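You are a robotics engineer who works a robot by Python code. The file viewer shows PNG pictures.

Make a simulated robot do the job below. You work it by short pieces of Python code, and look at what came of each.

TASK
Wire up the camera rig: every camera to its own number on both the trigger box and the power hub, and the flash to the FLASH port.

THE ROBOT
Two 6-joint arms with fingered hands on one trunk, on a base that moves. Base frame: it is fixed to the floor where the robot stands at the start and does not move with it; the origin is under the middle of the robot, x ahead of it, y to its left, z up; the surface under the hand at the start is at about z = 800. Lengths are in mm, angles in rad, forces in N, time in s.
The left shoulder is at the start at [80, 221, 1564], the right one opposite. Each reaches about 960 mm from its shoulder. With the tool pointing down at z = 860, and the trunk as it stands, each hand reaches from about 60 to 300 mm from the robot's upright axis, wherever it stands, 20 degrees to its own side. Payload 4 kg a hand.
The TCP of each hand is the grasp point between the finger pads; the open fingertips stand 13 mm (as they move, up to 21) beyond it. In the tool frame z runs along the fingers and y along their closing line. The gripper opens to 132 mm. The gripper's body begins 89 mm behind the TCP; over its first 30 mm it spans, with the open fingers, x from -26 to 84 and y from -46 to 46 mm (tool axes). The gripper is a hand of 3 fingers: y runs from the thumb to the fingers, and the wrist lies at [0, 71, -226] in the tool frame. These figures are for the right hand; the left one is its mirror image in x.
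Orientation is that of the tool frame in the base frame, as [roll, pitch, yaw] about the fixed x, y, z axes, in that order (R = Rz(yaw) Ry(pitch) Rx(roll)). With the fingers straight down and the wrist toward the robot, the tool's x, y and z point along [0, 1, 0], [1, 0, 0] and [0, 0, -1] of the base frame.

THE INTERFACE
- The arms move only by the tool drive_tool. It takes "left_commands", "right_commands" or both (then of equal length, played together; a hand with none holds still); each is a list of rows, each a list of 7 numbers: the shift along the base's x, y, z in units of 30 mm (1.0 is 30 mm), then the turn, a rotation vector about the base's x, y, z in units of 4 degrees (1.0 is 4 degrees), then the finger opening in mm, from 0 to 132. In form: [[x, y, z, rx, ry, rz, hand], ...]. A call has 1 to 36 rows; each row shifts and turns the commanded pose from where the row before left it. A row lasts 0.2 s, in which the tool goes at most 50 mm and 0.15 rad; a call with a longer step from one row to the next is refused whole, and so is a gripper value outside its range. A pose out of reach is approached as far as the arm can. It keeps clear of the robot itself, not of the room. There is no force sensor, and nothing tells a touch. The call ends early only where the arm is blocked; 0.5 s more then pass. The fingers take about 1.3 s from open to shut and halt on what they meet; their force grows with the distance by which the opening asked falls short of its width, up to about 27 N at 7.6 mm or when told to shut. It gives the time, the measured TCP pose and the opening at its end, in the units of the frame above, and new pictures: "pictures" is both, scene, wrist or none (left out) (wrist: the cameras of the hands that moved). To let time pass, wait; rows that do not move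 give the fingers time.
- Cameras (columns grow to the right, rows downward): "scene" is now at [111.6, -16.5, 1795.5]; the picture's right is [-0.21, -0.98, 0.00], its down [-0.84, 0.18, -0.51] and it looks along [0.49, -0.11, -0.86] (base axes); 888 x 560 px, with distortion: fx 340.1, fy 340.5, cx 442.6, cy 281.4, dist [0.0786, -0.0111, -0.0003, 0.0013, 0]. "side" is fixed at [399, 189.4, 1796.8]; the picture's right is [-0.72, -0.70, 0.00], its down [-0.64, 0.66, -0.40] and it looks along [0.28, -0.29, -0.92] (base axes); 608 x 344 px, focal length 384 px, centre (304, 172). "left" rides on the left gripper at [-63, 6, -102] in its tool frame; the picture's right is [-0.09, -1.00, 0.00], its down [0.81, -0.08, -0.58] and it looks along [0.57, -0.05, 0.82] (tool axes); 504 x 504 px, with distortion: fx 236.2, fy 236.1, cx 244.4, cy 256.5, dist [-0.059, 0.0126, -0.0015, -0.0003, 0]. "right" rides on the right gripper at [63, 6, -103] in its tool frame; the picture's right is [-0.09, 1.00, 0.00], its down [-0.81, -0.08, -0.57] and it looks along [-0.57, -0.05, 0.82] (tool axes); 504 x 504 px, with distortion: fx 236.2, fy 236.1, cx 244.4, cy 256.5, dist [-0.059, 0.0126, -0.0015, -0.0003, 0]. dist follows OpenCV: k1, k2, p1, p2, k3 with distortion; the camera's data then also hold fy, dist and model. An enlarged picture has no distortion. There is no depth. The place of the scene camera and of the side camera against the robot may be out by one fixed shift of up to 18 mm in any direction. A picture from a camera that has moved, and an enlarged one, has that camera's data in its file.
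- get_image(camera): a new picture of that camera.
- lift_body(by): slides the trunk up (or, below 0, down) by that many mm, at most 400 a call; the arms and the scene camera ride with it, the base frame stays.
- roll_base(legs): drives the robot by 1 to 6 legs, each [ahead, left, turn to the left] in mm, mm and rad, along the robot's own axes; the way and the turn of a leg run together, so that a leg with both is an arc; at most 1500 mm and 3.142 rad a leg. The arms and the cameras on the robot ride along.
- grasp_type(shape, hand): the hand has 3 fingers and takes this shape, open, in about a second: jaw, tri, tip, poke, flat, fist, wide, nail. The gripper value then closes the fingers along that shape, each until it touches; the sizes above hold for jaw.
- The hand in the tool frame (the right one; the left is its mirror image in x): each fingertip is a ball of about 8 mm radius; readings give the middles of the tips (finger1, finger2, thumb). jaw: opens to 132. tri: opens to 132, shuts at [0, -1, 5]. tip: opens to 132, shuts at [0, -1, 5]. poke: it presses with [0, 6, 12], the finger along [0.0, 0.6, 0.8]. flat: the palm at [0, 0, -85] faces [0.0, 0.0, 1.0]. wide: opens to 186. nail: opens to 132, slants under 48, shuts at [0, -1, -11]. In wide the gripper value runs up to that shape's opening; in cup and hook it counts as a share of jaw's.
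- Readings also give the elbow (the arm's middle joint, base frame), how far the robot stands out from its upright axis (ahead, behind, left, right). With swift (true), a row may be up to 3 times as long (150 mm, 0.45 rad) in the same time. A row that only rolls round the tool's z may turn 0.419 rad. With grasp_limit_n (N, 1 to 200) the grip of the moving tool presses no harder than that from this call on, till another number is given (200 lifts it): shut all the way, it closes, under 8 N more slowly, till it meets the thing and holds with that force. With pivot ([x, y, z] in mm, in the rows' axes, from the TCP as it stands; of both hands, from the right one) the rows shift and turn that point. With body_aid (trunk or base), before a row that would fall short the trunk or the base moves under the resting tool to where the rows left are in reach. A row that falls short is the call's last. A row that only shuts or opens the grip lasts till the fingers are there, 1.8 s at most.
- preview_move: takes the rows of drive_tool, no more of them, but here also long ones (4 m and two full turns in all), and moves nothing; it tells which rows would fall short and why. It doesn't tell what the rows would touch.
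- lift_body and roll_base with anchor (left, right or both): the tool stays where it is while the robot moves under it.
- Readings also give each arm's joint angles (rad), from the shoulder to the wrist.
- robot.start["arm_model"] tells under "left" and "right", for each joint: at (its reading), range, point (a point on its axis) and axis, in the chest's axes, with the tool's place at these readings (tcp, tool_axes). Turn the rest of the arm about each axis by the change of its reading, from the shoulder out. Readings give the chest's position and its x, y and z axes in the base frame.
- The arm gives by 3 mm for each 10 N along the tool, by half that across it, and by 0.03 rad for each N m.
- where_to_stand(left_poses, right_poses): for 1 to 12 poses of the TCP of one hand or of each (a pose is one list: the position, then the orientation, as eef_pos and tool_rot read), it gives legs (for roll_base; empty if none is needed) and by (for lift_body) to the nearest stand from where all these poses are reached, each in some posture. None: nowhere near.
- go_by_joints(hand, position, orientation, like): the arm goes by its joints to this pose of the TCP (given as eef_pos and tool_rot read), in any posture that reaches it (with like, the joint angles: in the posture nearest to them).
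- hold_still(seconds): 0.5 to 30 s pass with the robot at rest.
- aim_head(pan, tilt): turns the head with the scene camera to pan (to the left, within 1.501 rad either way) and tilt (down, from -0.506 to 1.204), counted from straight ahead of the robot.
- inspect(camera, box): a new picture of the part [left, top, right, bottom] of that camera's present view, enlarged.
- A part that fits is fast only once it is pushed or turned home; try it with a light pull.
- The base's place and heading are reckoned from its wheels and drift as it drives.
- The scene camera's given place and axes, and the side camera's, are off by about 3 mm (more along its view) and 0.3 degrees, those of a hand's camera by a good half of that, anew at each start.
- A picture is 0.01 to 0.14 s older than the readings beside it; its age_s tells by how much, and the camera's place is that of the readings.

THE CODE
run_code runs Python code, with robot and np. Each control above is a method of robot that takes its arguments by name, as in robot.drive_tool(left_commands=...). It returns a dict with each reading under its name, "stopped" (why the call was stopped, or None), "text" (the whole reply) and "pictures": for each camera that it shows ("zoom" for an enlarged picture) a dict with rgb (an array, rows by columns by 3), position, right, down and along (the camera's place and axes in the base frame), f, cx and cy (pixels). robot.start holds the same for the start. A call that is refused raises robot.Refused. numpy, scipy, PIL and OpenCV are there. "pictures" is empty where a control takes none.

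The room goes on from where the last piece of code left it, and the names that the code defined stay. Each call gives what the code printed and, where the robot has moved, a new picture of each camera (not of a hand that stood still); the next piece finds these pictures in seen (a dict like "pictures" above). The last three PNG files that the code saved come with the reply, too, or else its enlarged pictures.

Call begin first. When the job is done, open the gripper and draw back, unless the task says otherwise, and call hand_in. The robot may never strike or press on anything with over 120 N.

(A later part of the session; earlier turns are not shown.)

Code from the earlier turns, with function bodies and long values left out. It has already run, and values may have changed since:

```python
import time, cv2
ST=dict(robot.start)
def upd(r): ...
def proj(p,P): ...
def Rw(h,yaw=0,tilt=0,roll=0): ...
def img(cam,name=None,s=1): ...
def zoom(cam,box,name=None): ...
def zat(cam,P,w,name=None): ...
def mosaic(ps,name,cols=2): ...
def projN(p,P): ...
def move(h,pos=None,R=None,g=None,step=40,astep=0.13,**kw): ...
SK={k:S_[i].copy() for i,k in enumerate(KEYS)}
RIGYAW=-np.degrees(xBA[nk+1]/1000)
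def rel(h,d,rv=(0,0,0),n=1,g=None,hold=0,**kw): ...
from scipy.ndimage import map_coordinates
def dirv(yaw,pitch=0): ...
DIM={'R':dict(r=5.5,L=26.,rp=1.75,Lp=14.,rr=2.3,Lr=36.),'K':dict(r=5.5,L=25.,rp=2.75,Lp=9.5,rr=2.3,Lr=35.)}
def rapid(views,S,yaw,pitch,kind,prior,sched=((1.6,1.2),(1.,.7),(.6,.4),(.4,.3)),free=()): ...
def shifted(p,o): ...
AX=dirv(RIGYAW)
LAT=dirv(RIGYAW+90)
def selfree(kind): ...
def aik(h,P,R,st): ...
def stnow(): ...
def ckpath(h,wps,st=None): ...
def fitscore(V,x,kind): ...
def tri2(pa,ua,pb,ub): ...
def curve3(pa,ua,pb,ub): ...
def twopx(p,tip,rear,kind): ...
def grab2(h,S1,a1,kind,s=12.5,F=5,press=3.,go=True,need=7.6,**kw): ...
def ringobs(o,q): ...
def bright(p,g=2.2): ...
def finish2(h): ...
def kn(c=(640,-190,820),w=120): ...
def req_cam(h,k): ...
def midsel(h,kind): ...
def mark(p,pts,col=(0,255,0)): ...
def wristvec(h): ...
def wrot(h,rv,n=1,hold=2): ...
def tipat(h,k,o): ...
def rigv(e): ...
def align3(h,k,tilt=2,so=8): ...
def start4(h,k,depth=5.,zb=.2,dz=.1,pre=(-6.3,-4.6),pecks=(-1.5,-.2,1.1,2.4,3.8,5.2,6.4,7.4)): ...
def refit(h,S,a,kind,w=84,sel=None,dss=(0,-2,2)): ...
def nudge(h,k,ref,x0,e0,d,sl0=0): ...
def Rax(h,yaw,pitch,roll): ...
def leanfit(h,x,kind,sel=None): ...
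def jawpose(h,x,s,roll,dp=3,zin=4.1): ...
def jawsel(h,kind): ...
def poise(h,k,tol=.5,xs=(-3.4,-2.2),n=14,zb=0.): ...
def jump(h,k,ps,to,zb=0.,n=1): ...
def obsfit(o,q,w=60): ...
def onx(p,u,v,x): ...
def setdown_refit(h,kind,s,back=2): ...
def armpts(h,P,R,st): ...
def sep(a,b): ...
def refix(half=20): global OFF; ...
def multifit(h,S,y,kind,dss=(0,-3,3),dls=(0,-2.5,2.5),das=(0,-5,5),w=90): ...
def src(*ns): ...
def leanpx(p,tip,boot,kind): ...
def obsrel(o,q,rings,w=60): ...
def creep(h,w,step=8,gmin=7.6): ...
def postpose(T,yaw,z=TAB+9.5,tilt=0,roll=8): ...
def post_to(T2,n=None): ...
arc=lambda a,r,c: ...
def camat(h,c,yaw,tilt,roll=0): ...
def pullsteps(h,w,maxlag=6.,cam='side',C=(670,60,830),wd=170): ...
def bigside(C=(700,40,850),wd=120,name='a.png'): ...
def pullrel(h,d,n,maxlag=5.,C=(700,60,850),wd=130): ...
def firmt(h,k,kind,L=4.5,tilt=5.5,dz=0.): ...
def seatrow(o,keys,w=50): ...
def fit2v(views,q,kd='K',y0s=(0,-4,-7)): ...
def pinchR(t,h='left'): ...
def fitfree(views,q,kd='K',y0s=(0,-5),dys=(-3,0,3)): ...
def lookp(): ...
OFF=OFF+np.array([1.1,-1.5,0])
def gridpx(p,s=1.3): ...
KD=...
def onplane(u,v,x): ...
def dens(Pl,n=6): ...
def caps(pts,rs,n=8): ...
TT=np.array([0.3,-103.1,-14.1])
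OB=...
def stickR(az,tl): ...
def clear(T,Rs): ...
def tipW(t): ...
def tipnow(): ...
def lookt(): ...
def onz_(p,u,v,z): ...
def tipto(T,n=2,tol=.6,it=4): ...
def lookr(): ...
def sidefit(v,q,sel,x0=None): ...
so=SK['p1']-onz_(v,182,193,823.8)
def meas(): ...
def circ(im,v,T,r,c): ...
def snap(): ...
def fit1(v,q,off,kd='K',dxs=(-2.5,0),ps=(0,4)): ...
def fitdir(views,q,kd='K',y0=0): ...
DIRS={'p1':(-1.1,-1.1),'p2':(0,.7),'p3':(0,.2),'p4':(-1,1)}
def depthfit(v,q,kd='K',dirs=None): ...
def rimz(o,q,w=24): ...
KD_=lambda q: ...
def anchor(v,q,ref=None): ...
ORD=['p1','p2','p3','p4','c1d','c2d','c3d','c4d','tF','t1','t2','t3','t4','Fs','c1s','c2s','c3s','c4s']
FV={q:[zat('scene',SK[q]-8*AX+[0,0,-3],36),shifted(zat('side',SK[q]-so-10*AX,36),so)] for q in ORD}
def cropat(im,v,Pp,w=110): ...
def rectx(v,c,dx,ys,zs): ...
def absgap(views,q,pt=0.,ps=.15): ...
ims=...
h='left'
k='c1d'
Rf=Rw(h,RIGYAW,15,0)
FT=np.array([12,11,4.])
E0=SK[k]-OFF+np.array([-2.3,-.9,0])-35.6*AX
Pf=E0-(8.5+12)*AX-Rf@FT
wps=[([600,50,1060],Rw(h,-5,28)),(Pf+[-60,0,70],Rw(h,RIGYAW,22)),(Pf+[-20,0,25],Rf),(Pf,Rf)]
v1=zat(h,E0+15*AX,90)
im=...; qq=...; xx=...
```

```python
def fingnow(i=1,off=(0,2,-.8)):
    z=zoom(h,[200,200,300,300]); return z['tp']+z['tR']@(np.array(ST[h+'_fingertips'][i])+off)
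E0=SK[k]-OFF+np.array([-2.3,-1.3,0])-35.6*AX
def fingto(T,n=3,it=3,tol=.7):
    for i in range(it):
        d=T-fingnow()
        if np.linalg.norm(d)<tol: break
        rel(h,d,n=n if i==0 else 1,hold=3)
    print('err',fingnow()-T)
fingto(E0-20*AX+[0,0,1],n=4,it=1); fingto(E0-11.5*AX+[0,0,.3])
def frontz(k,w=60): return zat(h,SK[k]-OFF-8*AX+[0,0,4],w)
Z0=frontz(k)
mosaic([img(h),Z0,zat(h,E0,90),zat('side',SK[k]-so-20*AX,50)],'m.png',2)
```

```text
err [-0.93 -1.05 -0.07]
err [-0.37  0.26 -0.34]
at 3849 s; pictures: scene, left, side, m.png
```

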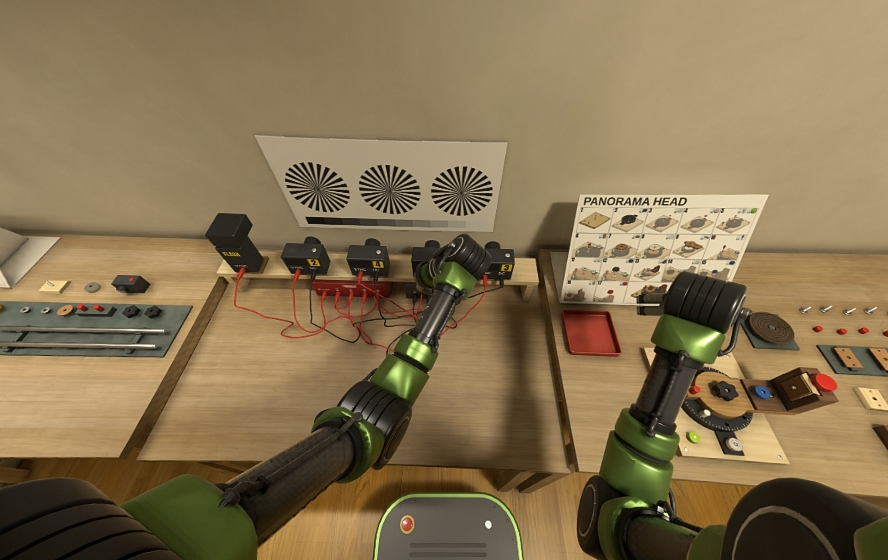

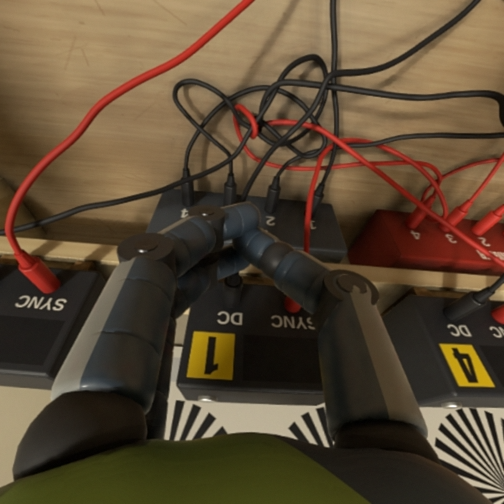

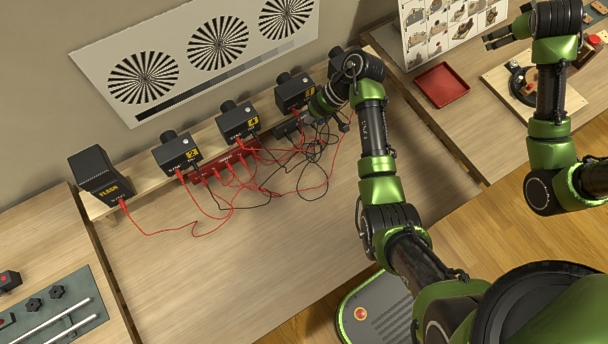

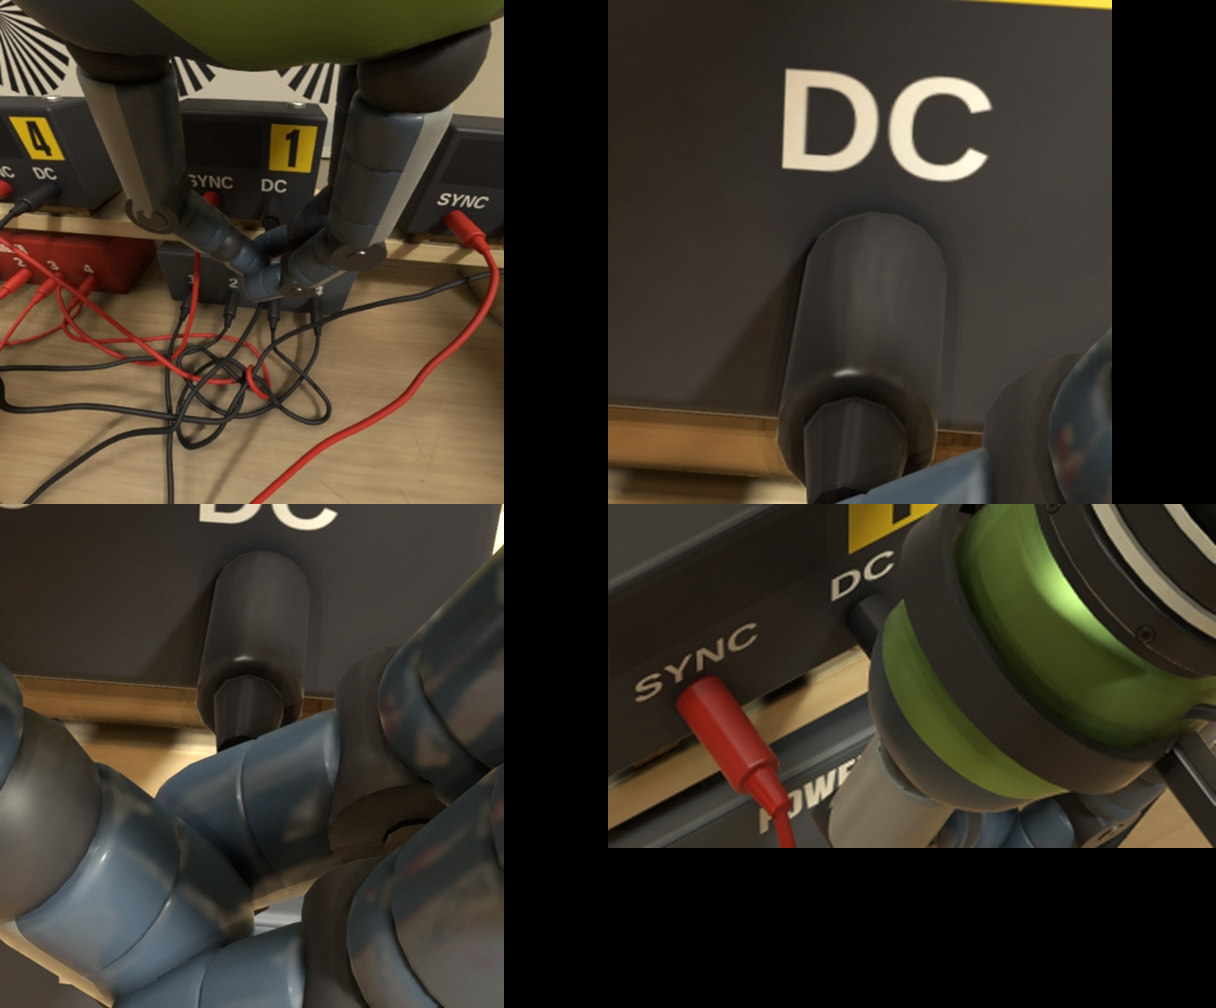

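```python
DIM['K2']={**DIM['K'],'rr':3.75,'Lr':25.2}
selA=[('body',1,-2,-20),('body',-1,-2,-20),('front',[-50,-38,-25,-12,0,12,25,38,50]),('relend',[-60,-45,-30,-15,0,15,30,45,60])]
def depthown(v,k,ref,x0):
    a,c=anchor(shifted(v,OFF),k,ref)
    x,qq,im=rapid([(a,selA)],np.r_[x0[:2],x0[2]],x0[3],x0[4],'K2',[3,2,.01,3,3],sched=((1.2,.9),(.7,.5),(.35,.25),(.2,.15)))
    return x,im[0]
a0,ref=anchor(shifted(Z0,OFF),k)
x0=np.r_[SK[k]+[-2,-.3,2.0],RIGYAW,-1]
x0,im0=depthown(Z0,k,ref,x0); print('start',(x0[:3]-SK[k]).round(2),x0[3:])
ims=[im0]; f0=fingnow(); cmd=0
for i in range(4):
    rel(h,2*AX,n=2,hold=3); cmd+=2; x,im=depthown(frontz(k),k,ref,x0); ims.append(im)
    print(cmd,'finger',(fingnow()-f0).round(1),'plug',(x[:3]-x0[:3]).round(2),(x[3:]-x0[3:]).round(1))
mosaic(ims,'m.png',3)
```

```text
start [-2.76 -0.23  2.  ] [-1.75 -0.78]
2 finger [ 1.4  0.9 -0.6] plug [ 0. -0.  0.] [-0.   0.1]
4 finger [ 2.9  0.3 -1. ] plug [ 0.01 -0.02  0.  ] [-0.   0.1]
6 finger [ 3.9 -0.3 -0.8] plug [0.13 0.02 0.  ] [-0.1 -0.2]
8 finger [ 4.8  0.1 -1.3] plug [0.1  0.06 0.  ] [-0.5  0.2]
at 3856 s; pictures: scene, left, side, m.png
```

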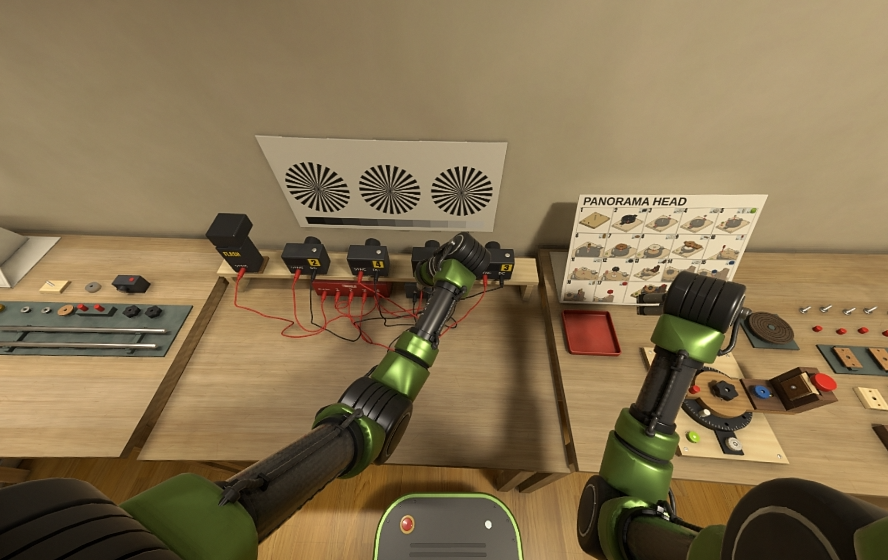

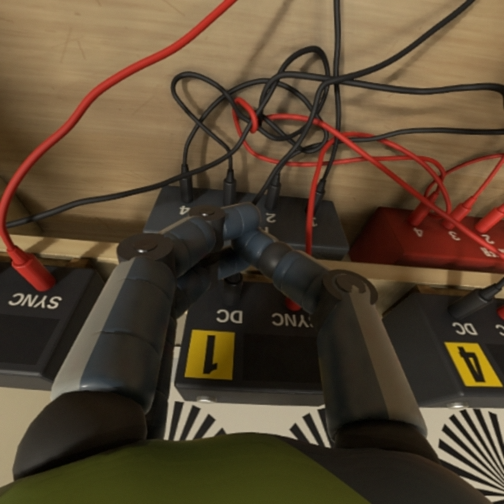

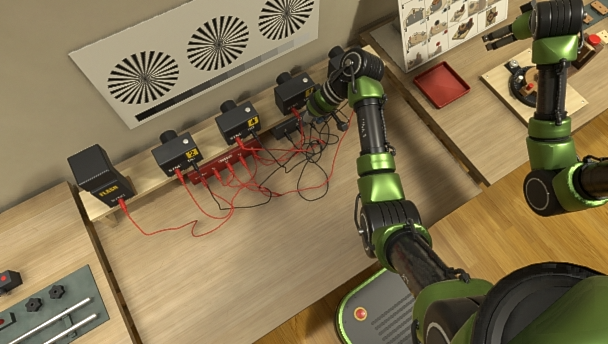

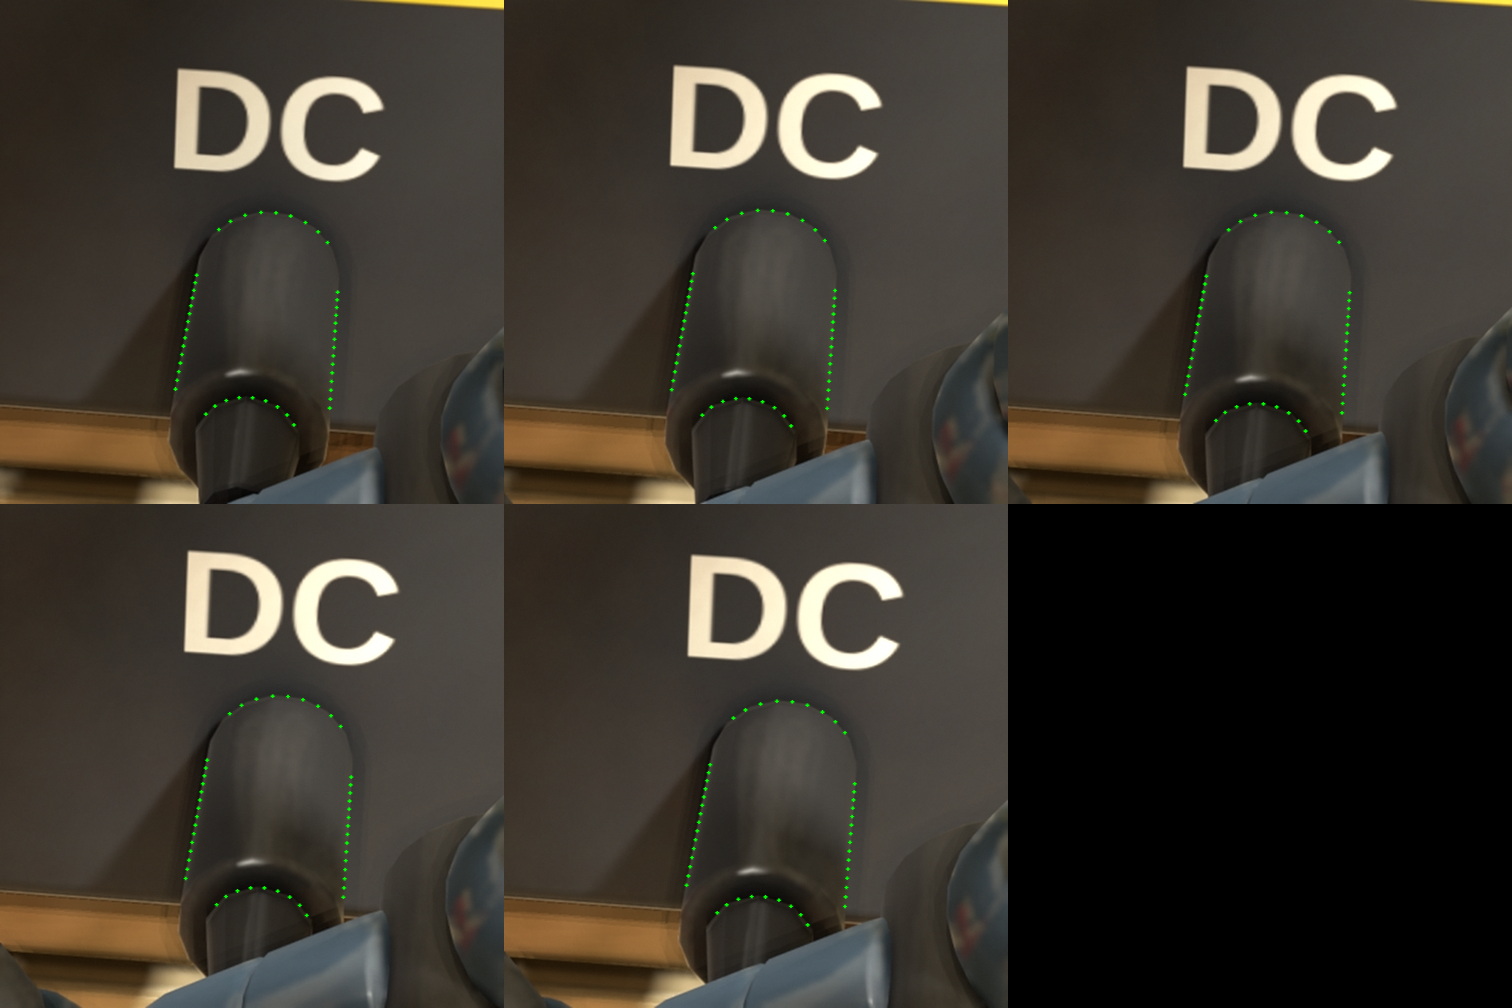

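```python
S0=zat('side',SK['c1s']-so+[10,0,30],60)
ims=[]
for i in range(3):
    rel(h,1.5*AX+[0,0,.3],n=2,hold=3); cmd+=1.5; x,im=depthown(frontz(k),k,ref,x0); ims.append(im)
    print(cmd,'finger',(fingnow()-f0).round(1),'plug',(x[:3]-x0[:3]).round(2),(x[3:]-x0[3:]).round(1),ST['left_fingertips'][1])
    if abs(x[4]-x0[4])>2.5 or abs(x[3]-x0[3])>2.5: break
S1=zat('side',SK['c1s']-so+[10,0,30],60)
a=S0['rgb'].astype(float).mean(2); b=S1['rgb'].astype(float).mean(2)
mosaic(ims+[np.clip(np.dstack([a,b,b])*1.6,0,255).astype(np.uint8)],'m.png',2)
```

```text
9.5 finger [ 5.7  1.9 -0.3] plug [ 0.65 -0.01  0.  ] [-0.1  0. ] [12.5, 2.9, 3.5]
11.0 finger [ 7.   1.8 -1.9] plug [0.51 0.   0.  ] [-0.1 -0.6] [12.5, 2.9, 3.5]
12.5 finger [ 7.3  1.5 -2.3] plug [ 0.54 -0.01  0.  ] [0.1 0.1] [12.5, 2.9, 3.5]
at 3863 s; pictures: scene, side, m.png
```

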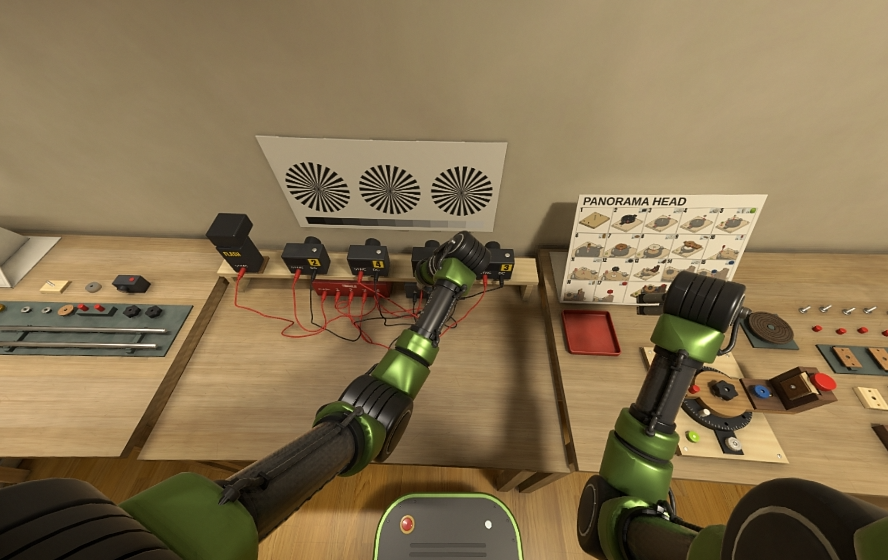

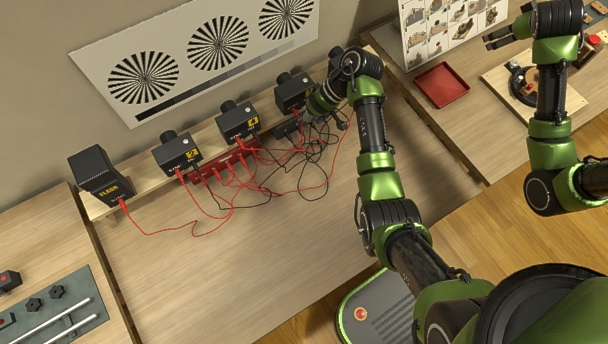

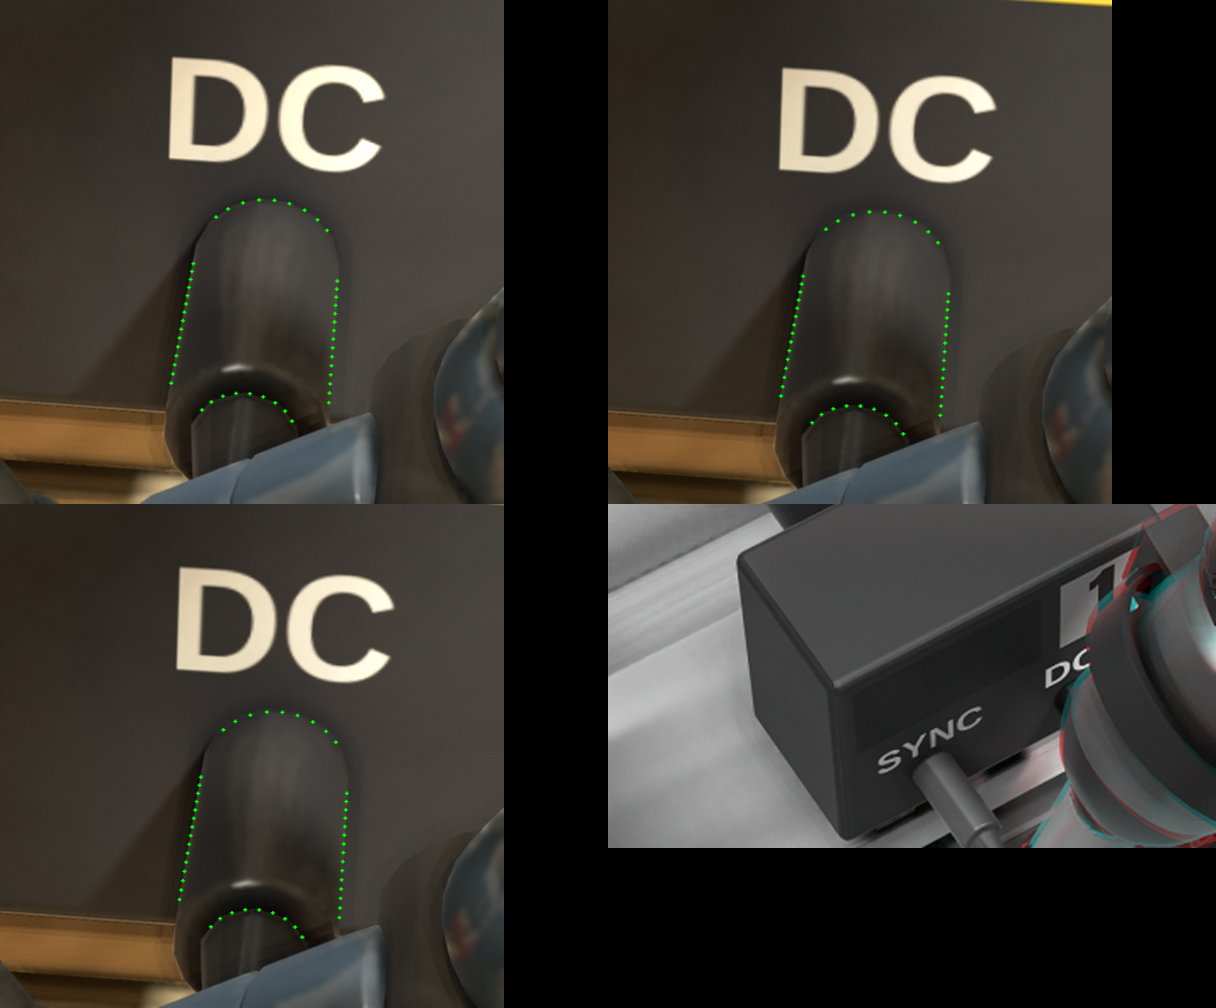

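```python
rel(h,-6*AX-[0,0,.9],n=3,hold=2); rel(h,-6.5*AX,n=2,hold=3); x,im=depthown(frontz(k),k,ref,x0); print('after',(x[:3]-x0[:3]).round(2),(x[3:]-x0[3:]).round(1))
rel(h,[-20,0,20],n=3); rel(h,[-50,0,30],n=3)
# views of the cords round p4
CW2=[]
for cc,yw,tl in [((600,-70,1030),-35,30),((570,-190,1020),0,34)]:
    Pq_,Rq_=camat(h,cc,yw,tl); m=ckpath(h,[(Pq_,Rq_)])[0]; print(Pq_,m)
    if m>.0:
        move(h,Pq_,Rq_,g=80); rel(h,[0,0,0],hold=3); CW2.append(zat(h,np.array([735,-200,850.]),190))
mosaic([gridpx(p,1.8) for p in CW2],'m.png',2)
```

```text
after [ 0.32 -0.1   0.  ] [0.3 0.1]
[ 691.26 -124.22  972.59] 0.06
[ 679.61 -182.07  970.11] 0.14
at 3875 s; pictures: scene, left, side, m.png
```

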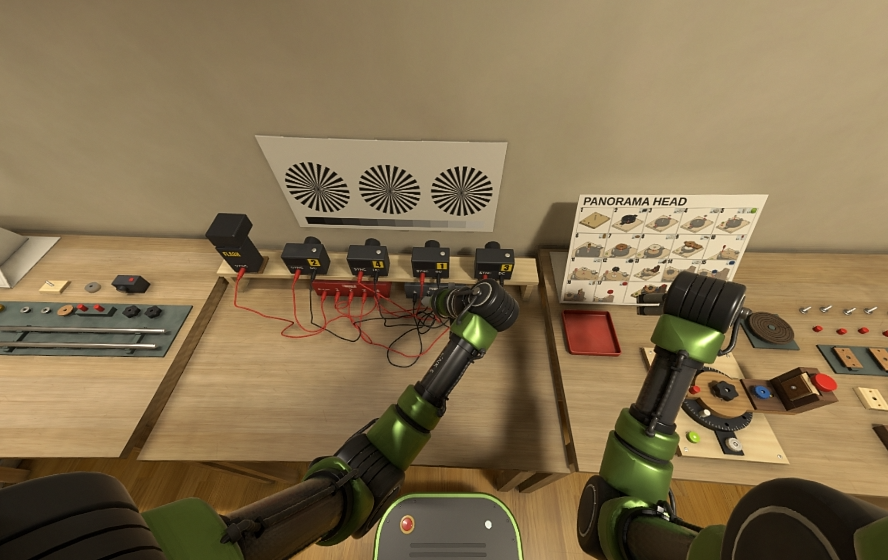

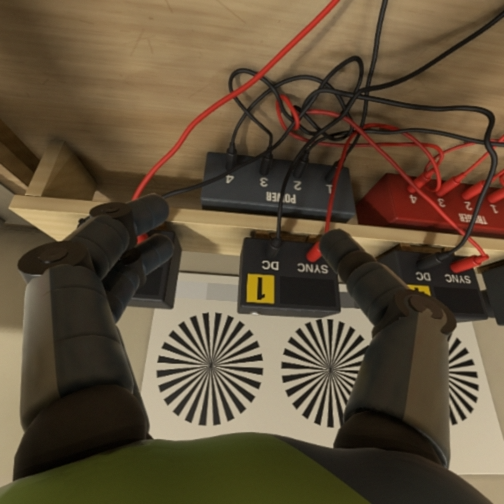

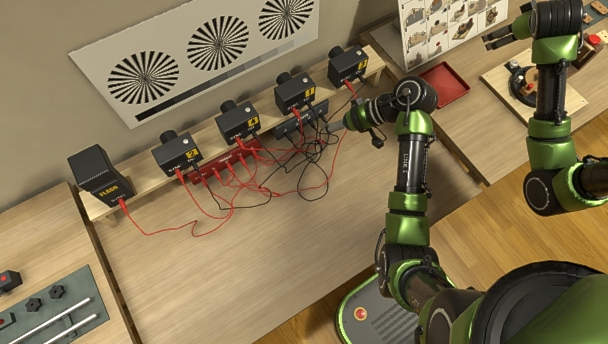

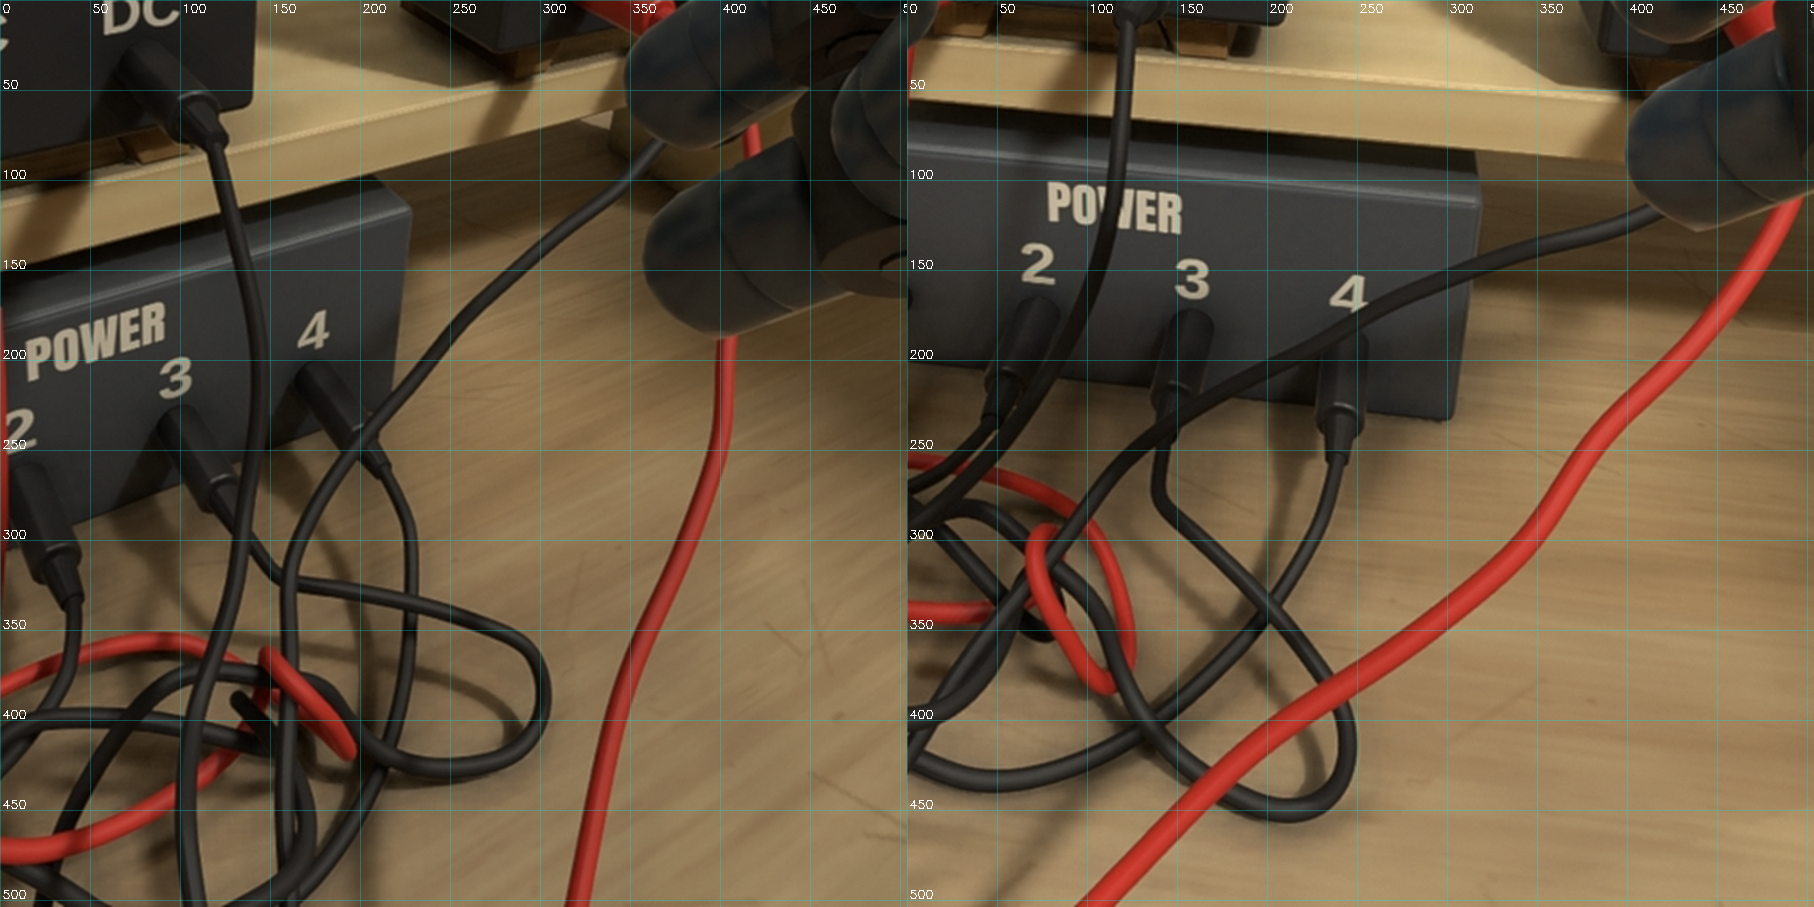

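```python
import io,contextlib
def c3q(ua,ub,A=None):
    A=A or CW2
    with contextlib.redirect_stdout(io.StringIO()): r=curve3(A[0],ua,A[1],ub)
    print(r.round(0).astype(int).tolist()); return r
C3D=c3q([(367,83),(333,111),(300,138),(261,175),(228,214),(200,247),(175,281),(161,322),(160,361)],[(470,105),(418,118),(363,132),(313,149),(263,171),(213,199),(163,227),(127,250),(99,283),(77,311),(52,344)])
C3S=c3q([(404,189),(401,244),(383,300),(358,356),(339,411),(328,467)],[(491,114),(460,167),(418,208),(379,250),(346,303),(296,347),(229,389),(171,436),(107,500)])
P4C=c3q([(214,262),(227,294),(229,333),(223,389),(211,433)],[(239,257),(231,294),(210,331),(174,378),(135,408),(85,431)])
P3C=c3q([(125,289),(153,321),(200,329),(250,340),(292,358),(302,389)],[(143,244),(141,278),(171,308),(204,339),(238,383),(244,422),(218,451)])
C1D=c3q([(119,83),(133,133),(143,189),(142,250),(132,322),(111,383)],[(122,17),(118,72),(110,133),(91,189),(60,236),(24,275),(0,294)])
print(SK['p4']-OFF)
```

```text
[[739, -257, 907], [738, -238, 900], [738, -222, 891], [738, -204, 880], [737, -189, 868], [735, -175, 859], [732, -163, 850], [724, -153, 843], [713, -146, 840]]
[[698, -234, 891], [687, -223, 881], [678, -208, 871], [673, -193, 861], [666, -180, 853], [659, -170, 846]]
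[[752, -198, 824], [739, -195, 819], [726, -188, 814], [712, -175, 807], [700, -162, 806]]
[[760, -158, 819], [741, -160, 821], [727, -173, 825], [715, -188, 823], [702, -199, 820], [694, -199, 813]]
[[756, -150, 925], [746, -151, 911], [737, -150, 894], [728, -146, 877], [716, -136, 862], [707, -125, 851]]
[ 791.78 -196.9   823.8 ]
at 3875 s; pictures: none, as the robot has not moved
```

```python
OB['c1d']=dens(np.r_[C1D,KD[7:]]); OB['c3d']=dens(np.r_[[[752,-318,925]],C3D]); OB['c3s']=dens(np.r_[[[754,-275,925],[727,-257,910]],C3S,[[630,-140,815]]]); OB.pop('c3',None); OB['p3c']=dens(P3C)
OB['plugs']=np.concatenate([dens([SK[q]-OFF,SK[q]-OFF-38*AX]) for q in ('c1d','c1s','c3s','c3d','c4d')])
for k in ('p4','p2'):
    T=SK[k]-OFF+np.array([-2.8,-1.3,0])-(35.6+7.7)*AX+[0,0,4.7]; print(k,T)
    for az in (-10,0,8,16):
        for tl in (0,5,10):
            Rr=stickR(az,tl); ur=Rr@np.array([0,-.66,.75]); cs=[clear(T-t*ur,Rr) for t in (0,20,40,60,80)]; c={n:min(x.get(n,99) for x in cs) for n in set().union(*cs) if n!='th-p2c'}
            print('  ',az,tl,c,round(min(aik(h,T-t*ur-Rr@TT,Rr,stnow())[0] for t in (0,60,130)),2))
```

```text
p4 [ 745.68 -197.6   828.5 ]
   -10 0 {'th-c3s': 14, 'th-c3d': 5} 0.21
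   -10 5 {'th-c3d': 2} 0.17
   -10 10 {'th-c3d': -1} 0.14
   0 0 {'th-c3s': 8, 'th-c3d': 7} 0.28
   0 5 {'th-c3s': 13, 'th-c3d': 4} 0.35
   0 10 {'th-c3d': 1} 0.36
   8 0 {'th-c3s': 3, 'th-c3d': 9} 0.33
   8 5 {'th-c3s': 9, 'th-c3d': 5} 0.38
   8 10 {'th-c3s': 14, 'th-c3d': 2} 0.38
   16 0 {'th-c3s': -1, 'th-c3d': 10} 0.28
   16 5 {'th-c3s': 4, 'th-c3d': 6} 0.33
   16 10 {'th-c3s': 9, 'th-c3d': 2} 0.34
p2 [ 746.8  -117.52  828.5 ]
   -10 0 {'th-c1s': 6, 'th-c1d': 8, 'th-t4': 5} 0.01
   -10 5 {'th-c1s': 5, 'th-c1d': 10, 'th-t4': 5} -0.01
   -10 10 {'th-c1s': 4, 'th-c1d': 12, 'th-t4': 5} -0.02
   0 0 {'th-c1s': 10, 'th-c1d': 4, 'th-t4': 5} 0.17
   0 5 {'th-c1s': 9, 'th-c1d': 6, 'th-t4': 5} 0.24
   0 10 {'th-c1s': 8, 'th-c1d': 9, 'th-t4': 5} 0.2
   8 0 {'th-c1s': 13, 'th-c1d': 1, 'th-t4': 5} 0.22
   8 5 {'th-c1s': 11, 'th-c1d': 3, 'th-t4': 5} 0.3
   8 10 {'th-c1s': 10, 'th-c1d': 6, 'th-t4': 5} 0.37
   16 0 {'th-c1d': -2, 'th-t4': 5} 0.29
   16 5 {'th-c1s': 14, 'th-c1d': 1, 'th-t4': 5} 0.35
   16 10 {'th-c1s': 12, 'th-c1d': 4, 'th-t4': 5} 0.35
at 3875 s; pictures: none, as the robot has not moved
```

```python
k='p4'; Rr=stickR(6,3); ur=Rr@np.array([0,-.66,.75]); ur/=np.linalg.norm(ur)
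TE=SK[k]-OFF+np.array([-2.8,-1.3,0])-(35.6+7.7)*AX+[0,0,4.7]
move(h,[600,-150,1030],Rw(h,-25,18))
upd(robot.grasp_type(shape='wide',hand=h)); rel(h,[0,0,0],g=186,hold=2,grasp_limit_n=30)
wps=[([590,-190,1010],Rw(h,-55,5)),(TE-150*ur-Rr@TT+[20,0,15],Rr)]; print(wps[1][0],ckpath(h,wps))
for w_ in wps: move(h,*w_)
o='right'; Pq_,Rq_=camat(o,(600,-430,955),50,42); print(Pq_,ckpath(o,[(Pq_+[-40,-60,80],Rq_),(Pq_,Rq_)])[0])
move(o,Pq_+[-40,-60,80],Rq_,g=85); move(o,Pq_,Rq_,step=25)
move(h,TE-90*ur-Rr@TT+[4,0,3],Rr,step=15); rel(h,[0,0,0],hold=3); print(tipnow()-(TE-90*ur))
mosaic([img(h),img(o),zat(o,TE-45*ur,130),zat('side',SK[k]-so-50*AX+[0,0,30],80)],'m.png',2)
```

```text
[ 569.97 -217.87  952.45] (0.08, array([-0.67,  0.16,  0.  ,  1.9 , -0.43, -1.57, -2.48]))
[ 680.4  -343.87  920.53] 0.13
[2.32 0.29 2.29]
at 3887 s; pictures: scene, right, left, side, m.png
```

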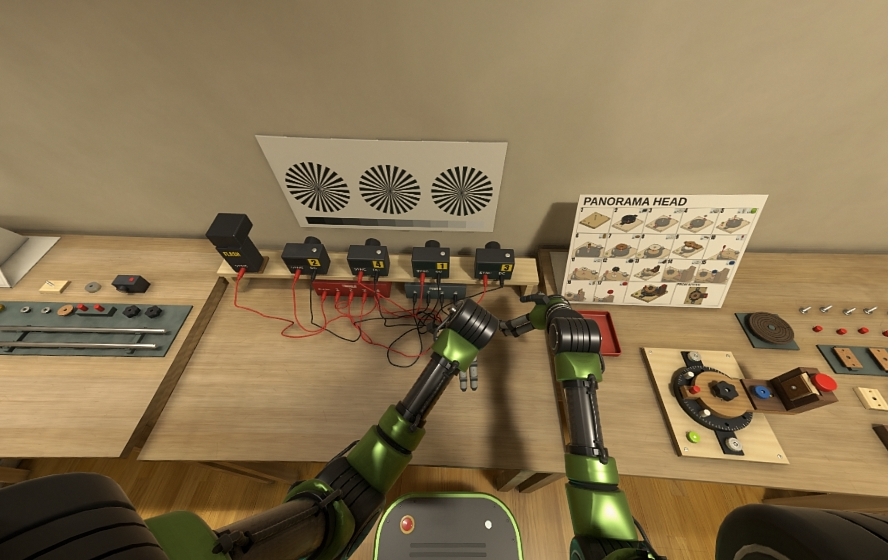

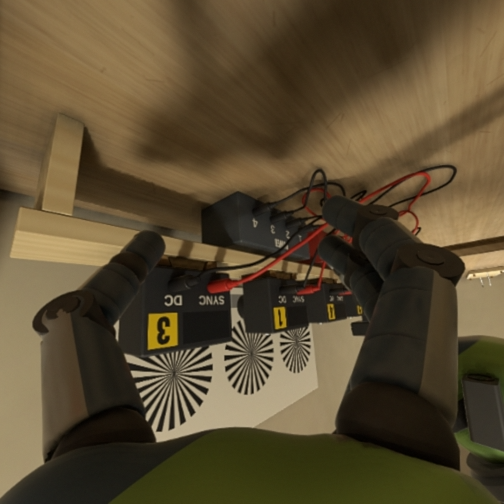

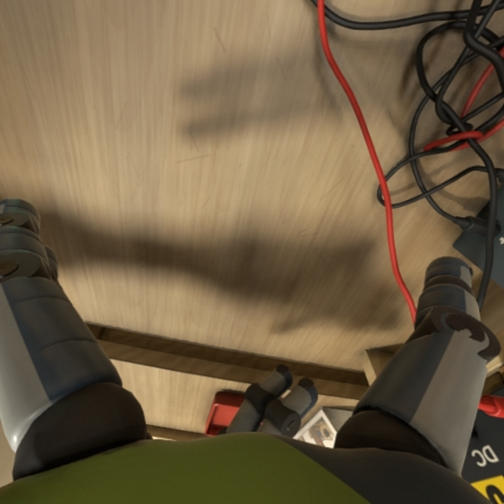

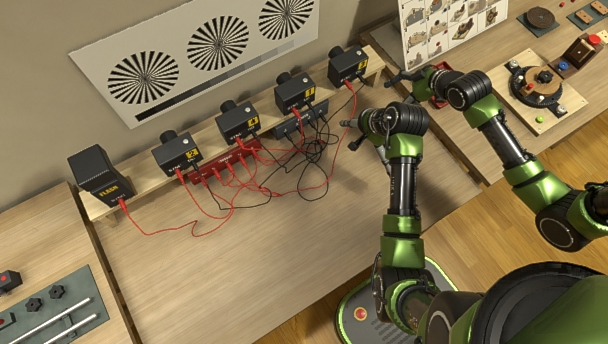

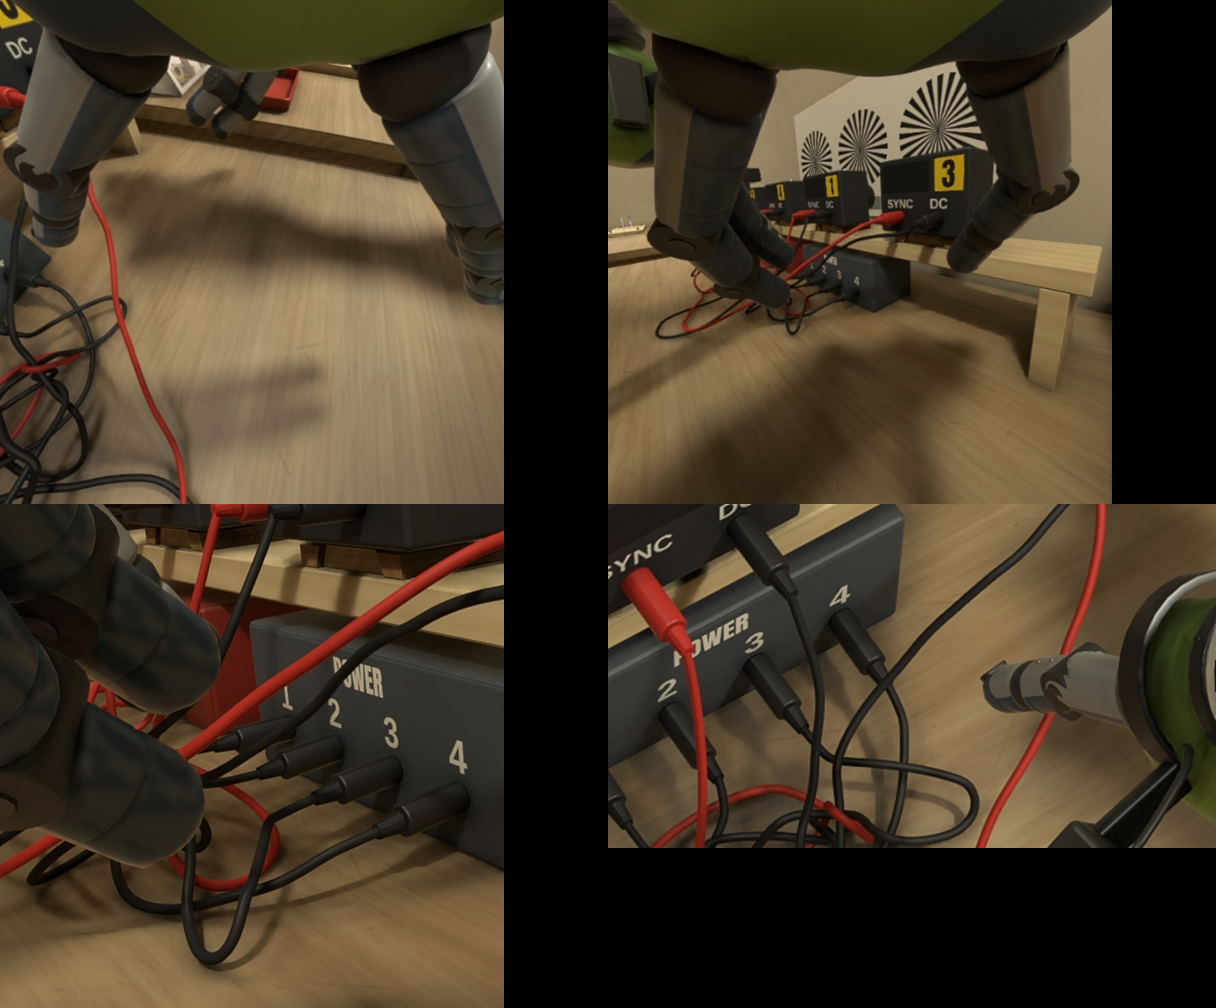

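```python
for t in (60,35): move(h,TE-t*ur-Rr@TT+[0,0,1],Rr,step=10)
TH0=TE+[-3,0,7]; tipto(TH0,n=4,it=2,tol=1)
selP=[('body',1,-3,-22),('body',-1,-3,-22),('rel',1),('rel',-1),('relend',[-45,-30,-15,0,15,30,45])]
def views2(k): return [shifted(zat(o,SK[k]-OFF-24*AX,46),OFF),shifted(zat('side',SK[k]-so-22*AX,34),so)]
Vp=views2(k)
a0,refp=anchor(Vp[0],k); a1,cc=anchor(Vp[1],k,refp); print(cc)
best=None
for dx in (0,-2,-4):
  for dz in (-2,1):
    x,qq,im=rapid([(a0,selfree('K')),(a1,selfree('K'))],SK[k]+[dx,1,dz],RIGYAW-1,1,'K',[4,3,4,2,2],sched=((2.2,1.6),(1.3,1.),(.7,.5)))
    x,qq,im=rapid([(a0,selP),(a1,selP)],x[:3],x[3],x[4],'K',[2,2,2,2,2],sched=((.7,.5),(.4,.3))); sc=fitscore([(a0,selP),(a1,selP)],x,'K').sum()
    if best is None or sc>best[0]: best=(sc,x,im)
sc,xp0,im=best; print(xp0[:3]-SK[k],xp0[3]-RIGYAW,xp0[4],sc)
lv=zat(h,TE+8*AX,70)
mosaic(im+[lv,zat(o,TE+[0,0,8],36)],'m.png',2)
```

```text
tip err [-0.04  0.48 -0.75] [0.4, -101.4, -13.9]
0.9667528
[-1.96 -0.05 -1.03] 0.605356416547187 0.15553512844210496 1.7268195928708947
at 3891 s; pictures: scene, left, side, m.png
```

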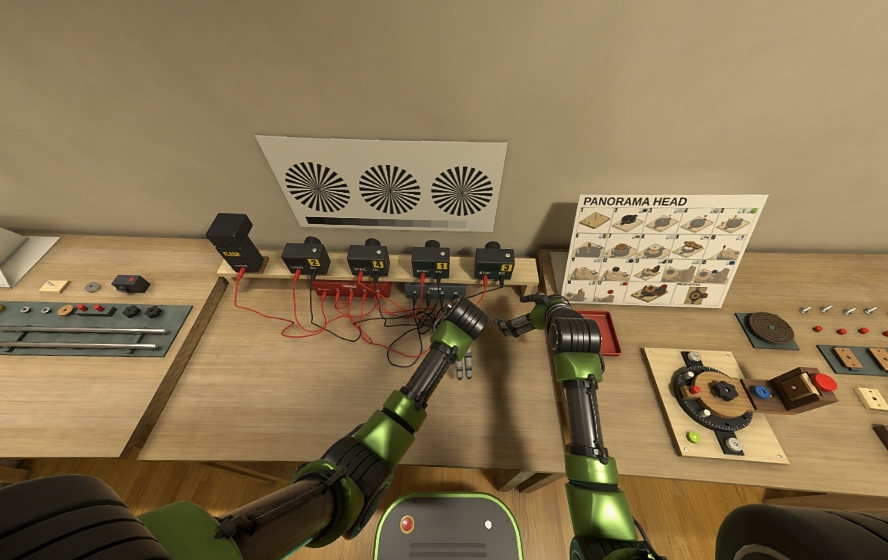

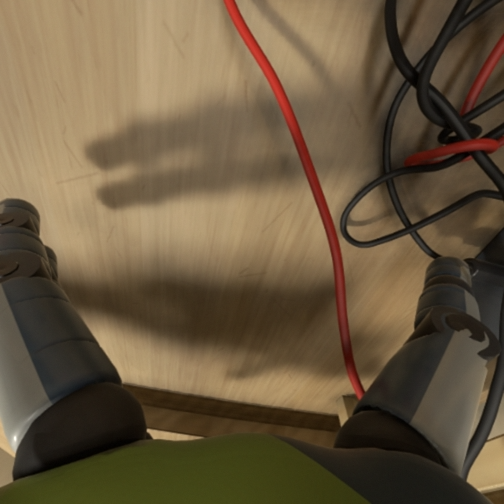

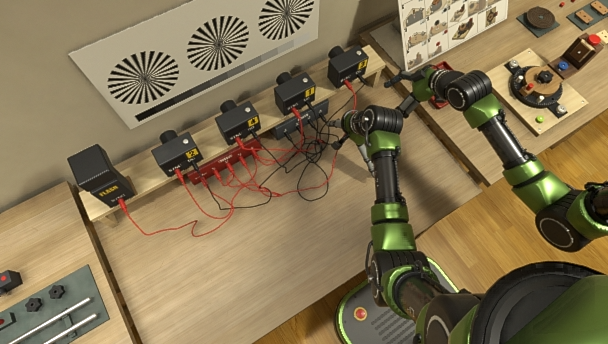

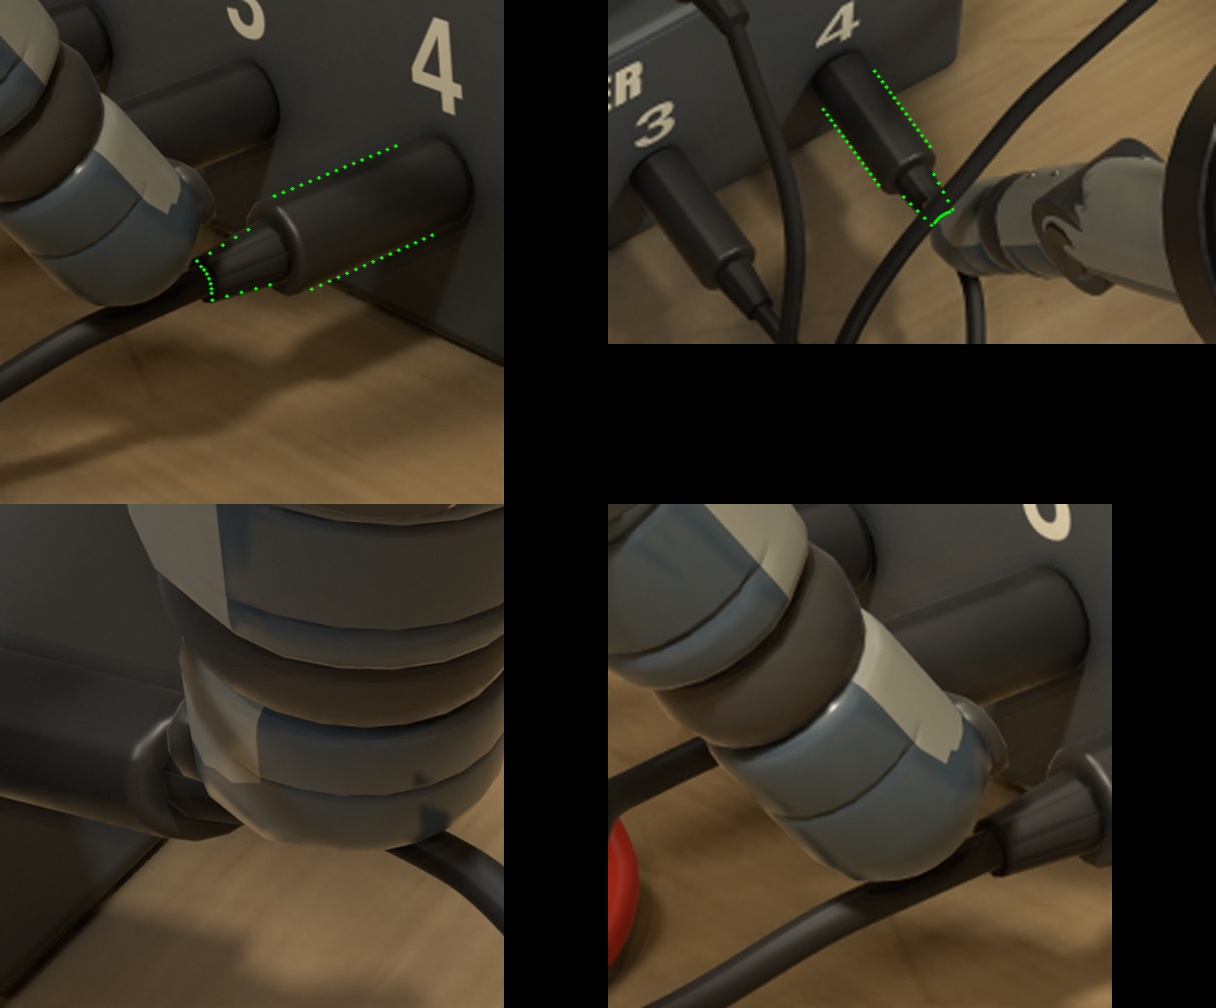

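```python
Tm,e_=tri2(a0,(124,228),a1,(362,238)); RE=xp0[:3]-35.6*dirv(xp0[3],xp0[4]); print('tip - relief end',Tm-RE,e_)
print('by readings',tipnow()-(TE+7.7*AX-[0,0,4.7]))
i0=a0['rgb'].copy(); circ(i0,a0,Tm,8,(0,255,255)); i1=a1['rgb'].copy(); circ(i1,a1,Tm,8,(0,255,255))
mosaic([i0,i1],'m.png',2)
```

```text
tip - relief end [-9.3   1.17  9.25] 1.5076317012513583
by readings [-10.74   0.59  10.95]
at 3891 s; pictures: m.png
```

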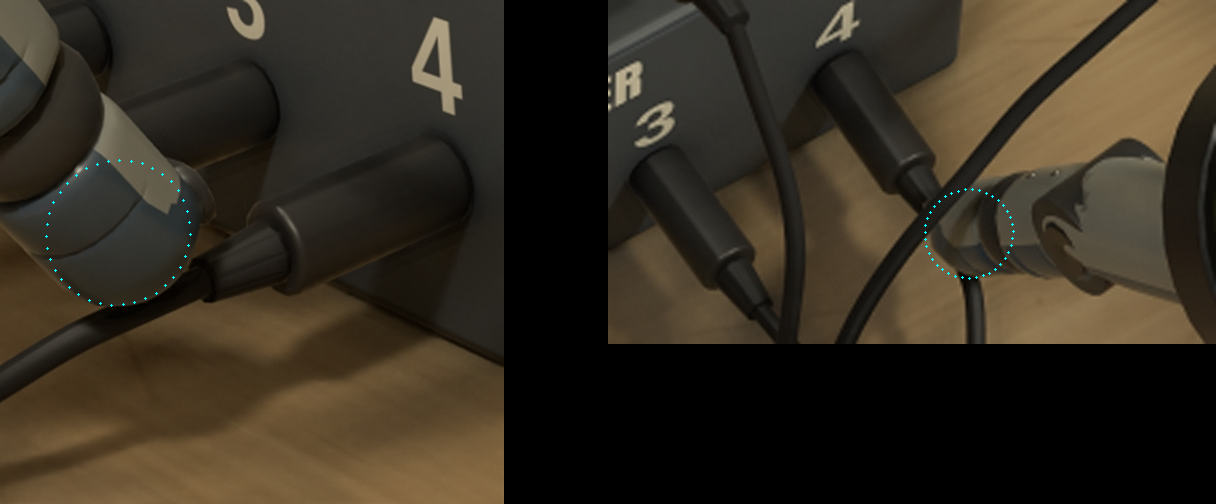

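```python
selQ=[('body',1,-3,-22),('body',-1,-3,-22),('relend',[-50,-35,-20,0,20,35,50])]
def track(k,x0,ref):
    V=views2(k); A=[anchor(v,k,ref)[0] for v in V]
    x,qq,im=rapid([(a,selQ) for a in A],x0[:3],x0[3],x0[4],'K2',[2,.15,.15,3,3],sched=((1.2,.9),(.7,.5),(.35,.28)))
    return x,im
xq0,im0=track(k,xp0,refp); print(xq0[:3]-SK[k],xq0[3:]); ims=list(im0); T0=tipnow()
for d in ([-.8,-.6,-3],[0,-.2,-2.6]):
    rel(h,d,n=2,hold=3); x,im=track(k,xq0,refp); print('tip',(tipnow()-T0).round(1),'plug',(x[:3]-xq0[:3]).round(2),(x[3:]-xq0[3:]).round(1)); ims+=im
mosaic([ims[0],ims[2],ims[4],ims[1],ims[3],ims[5]],'m.png',3)
```

```text
[-1.85 -0.17 -0.92] [-0.7   0.77]
tip [-1.3 -1.9 -2.2] plug [ 0.04 -0.07  0.04] [-0.3  0.2]
tip [ 1.5 -1.6 -4.1] plug [-0.13 -0.27 -0.08] [-0.9  0.3]
at 3893 s; pictures: scene, left, side, m.png
```

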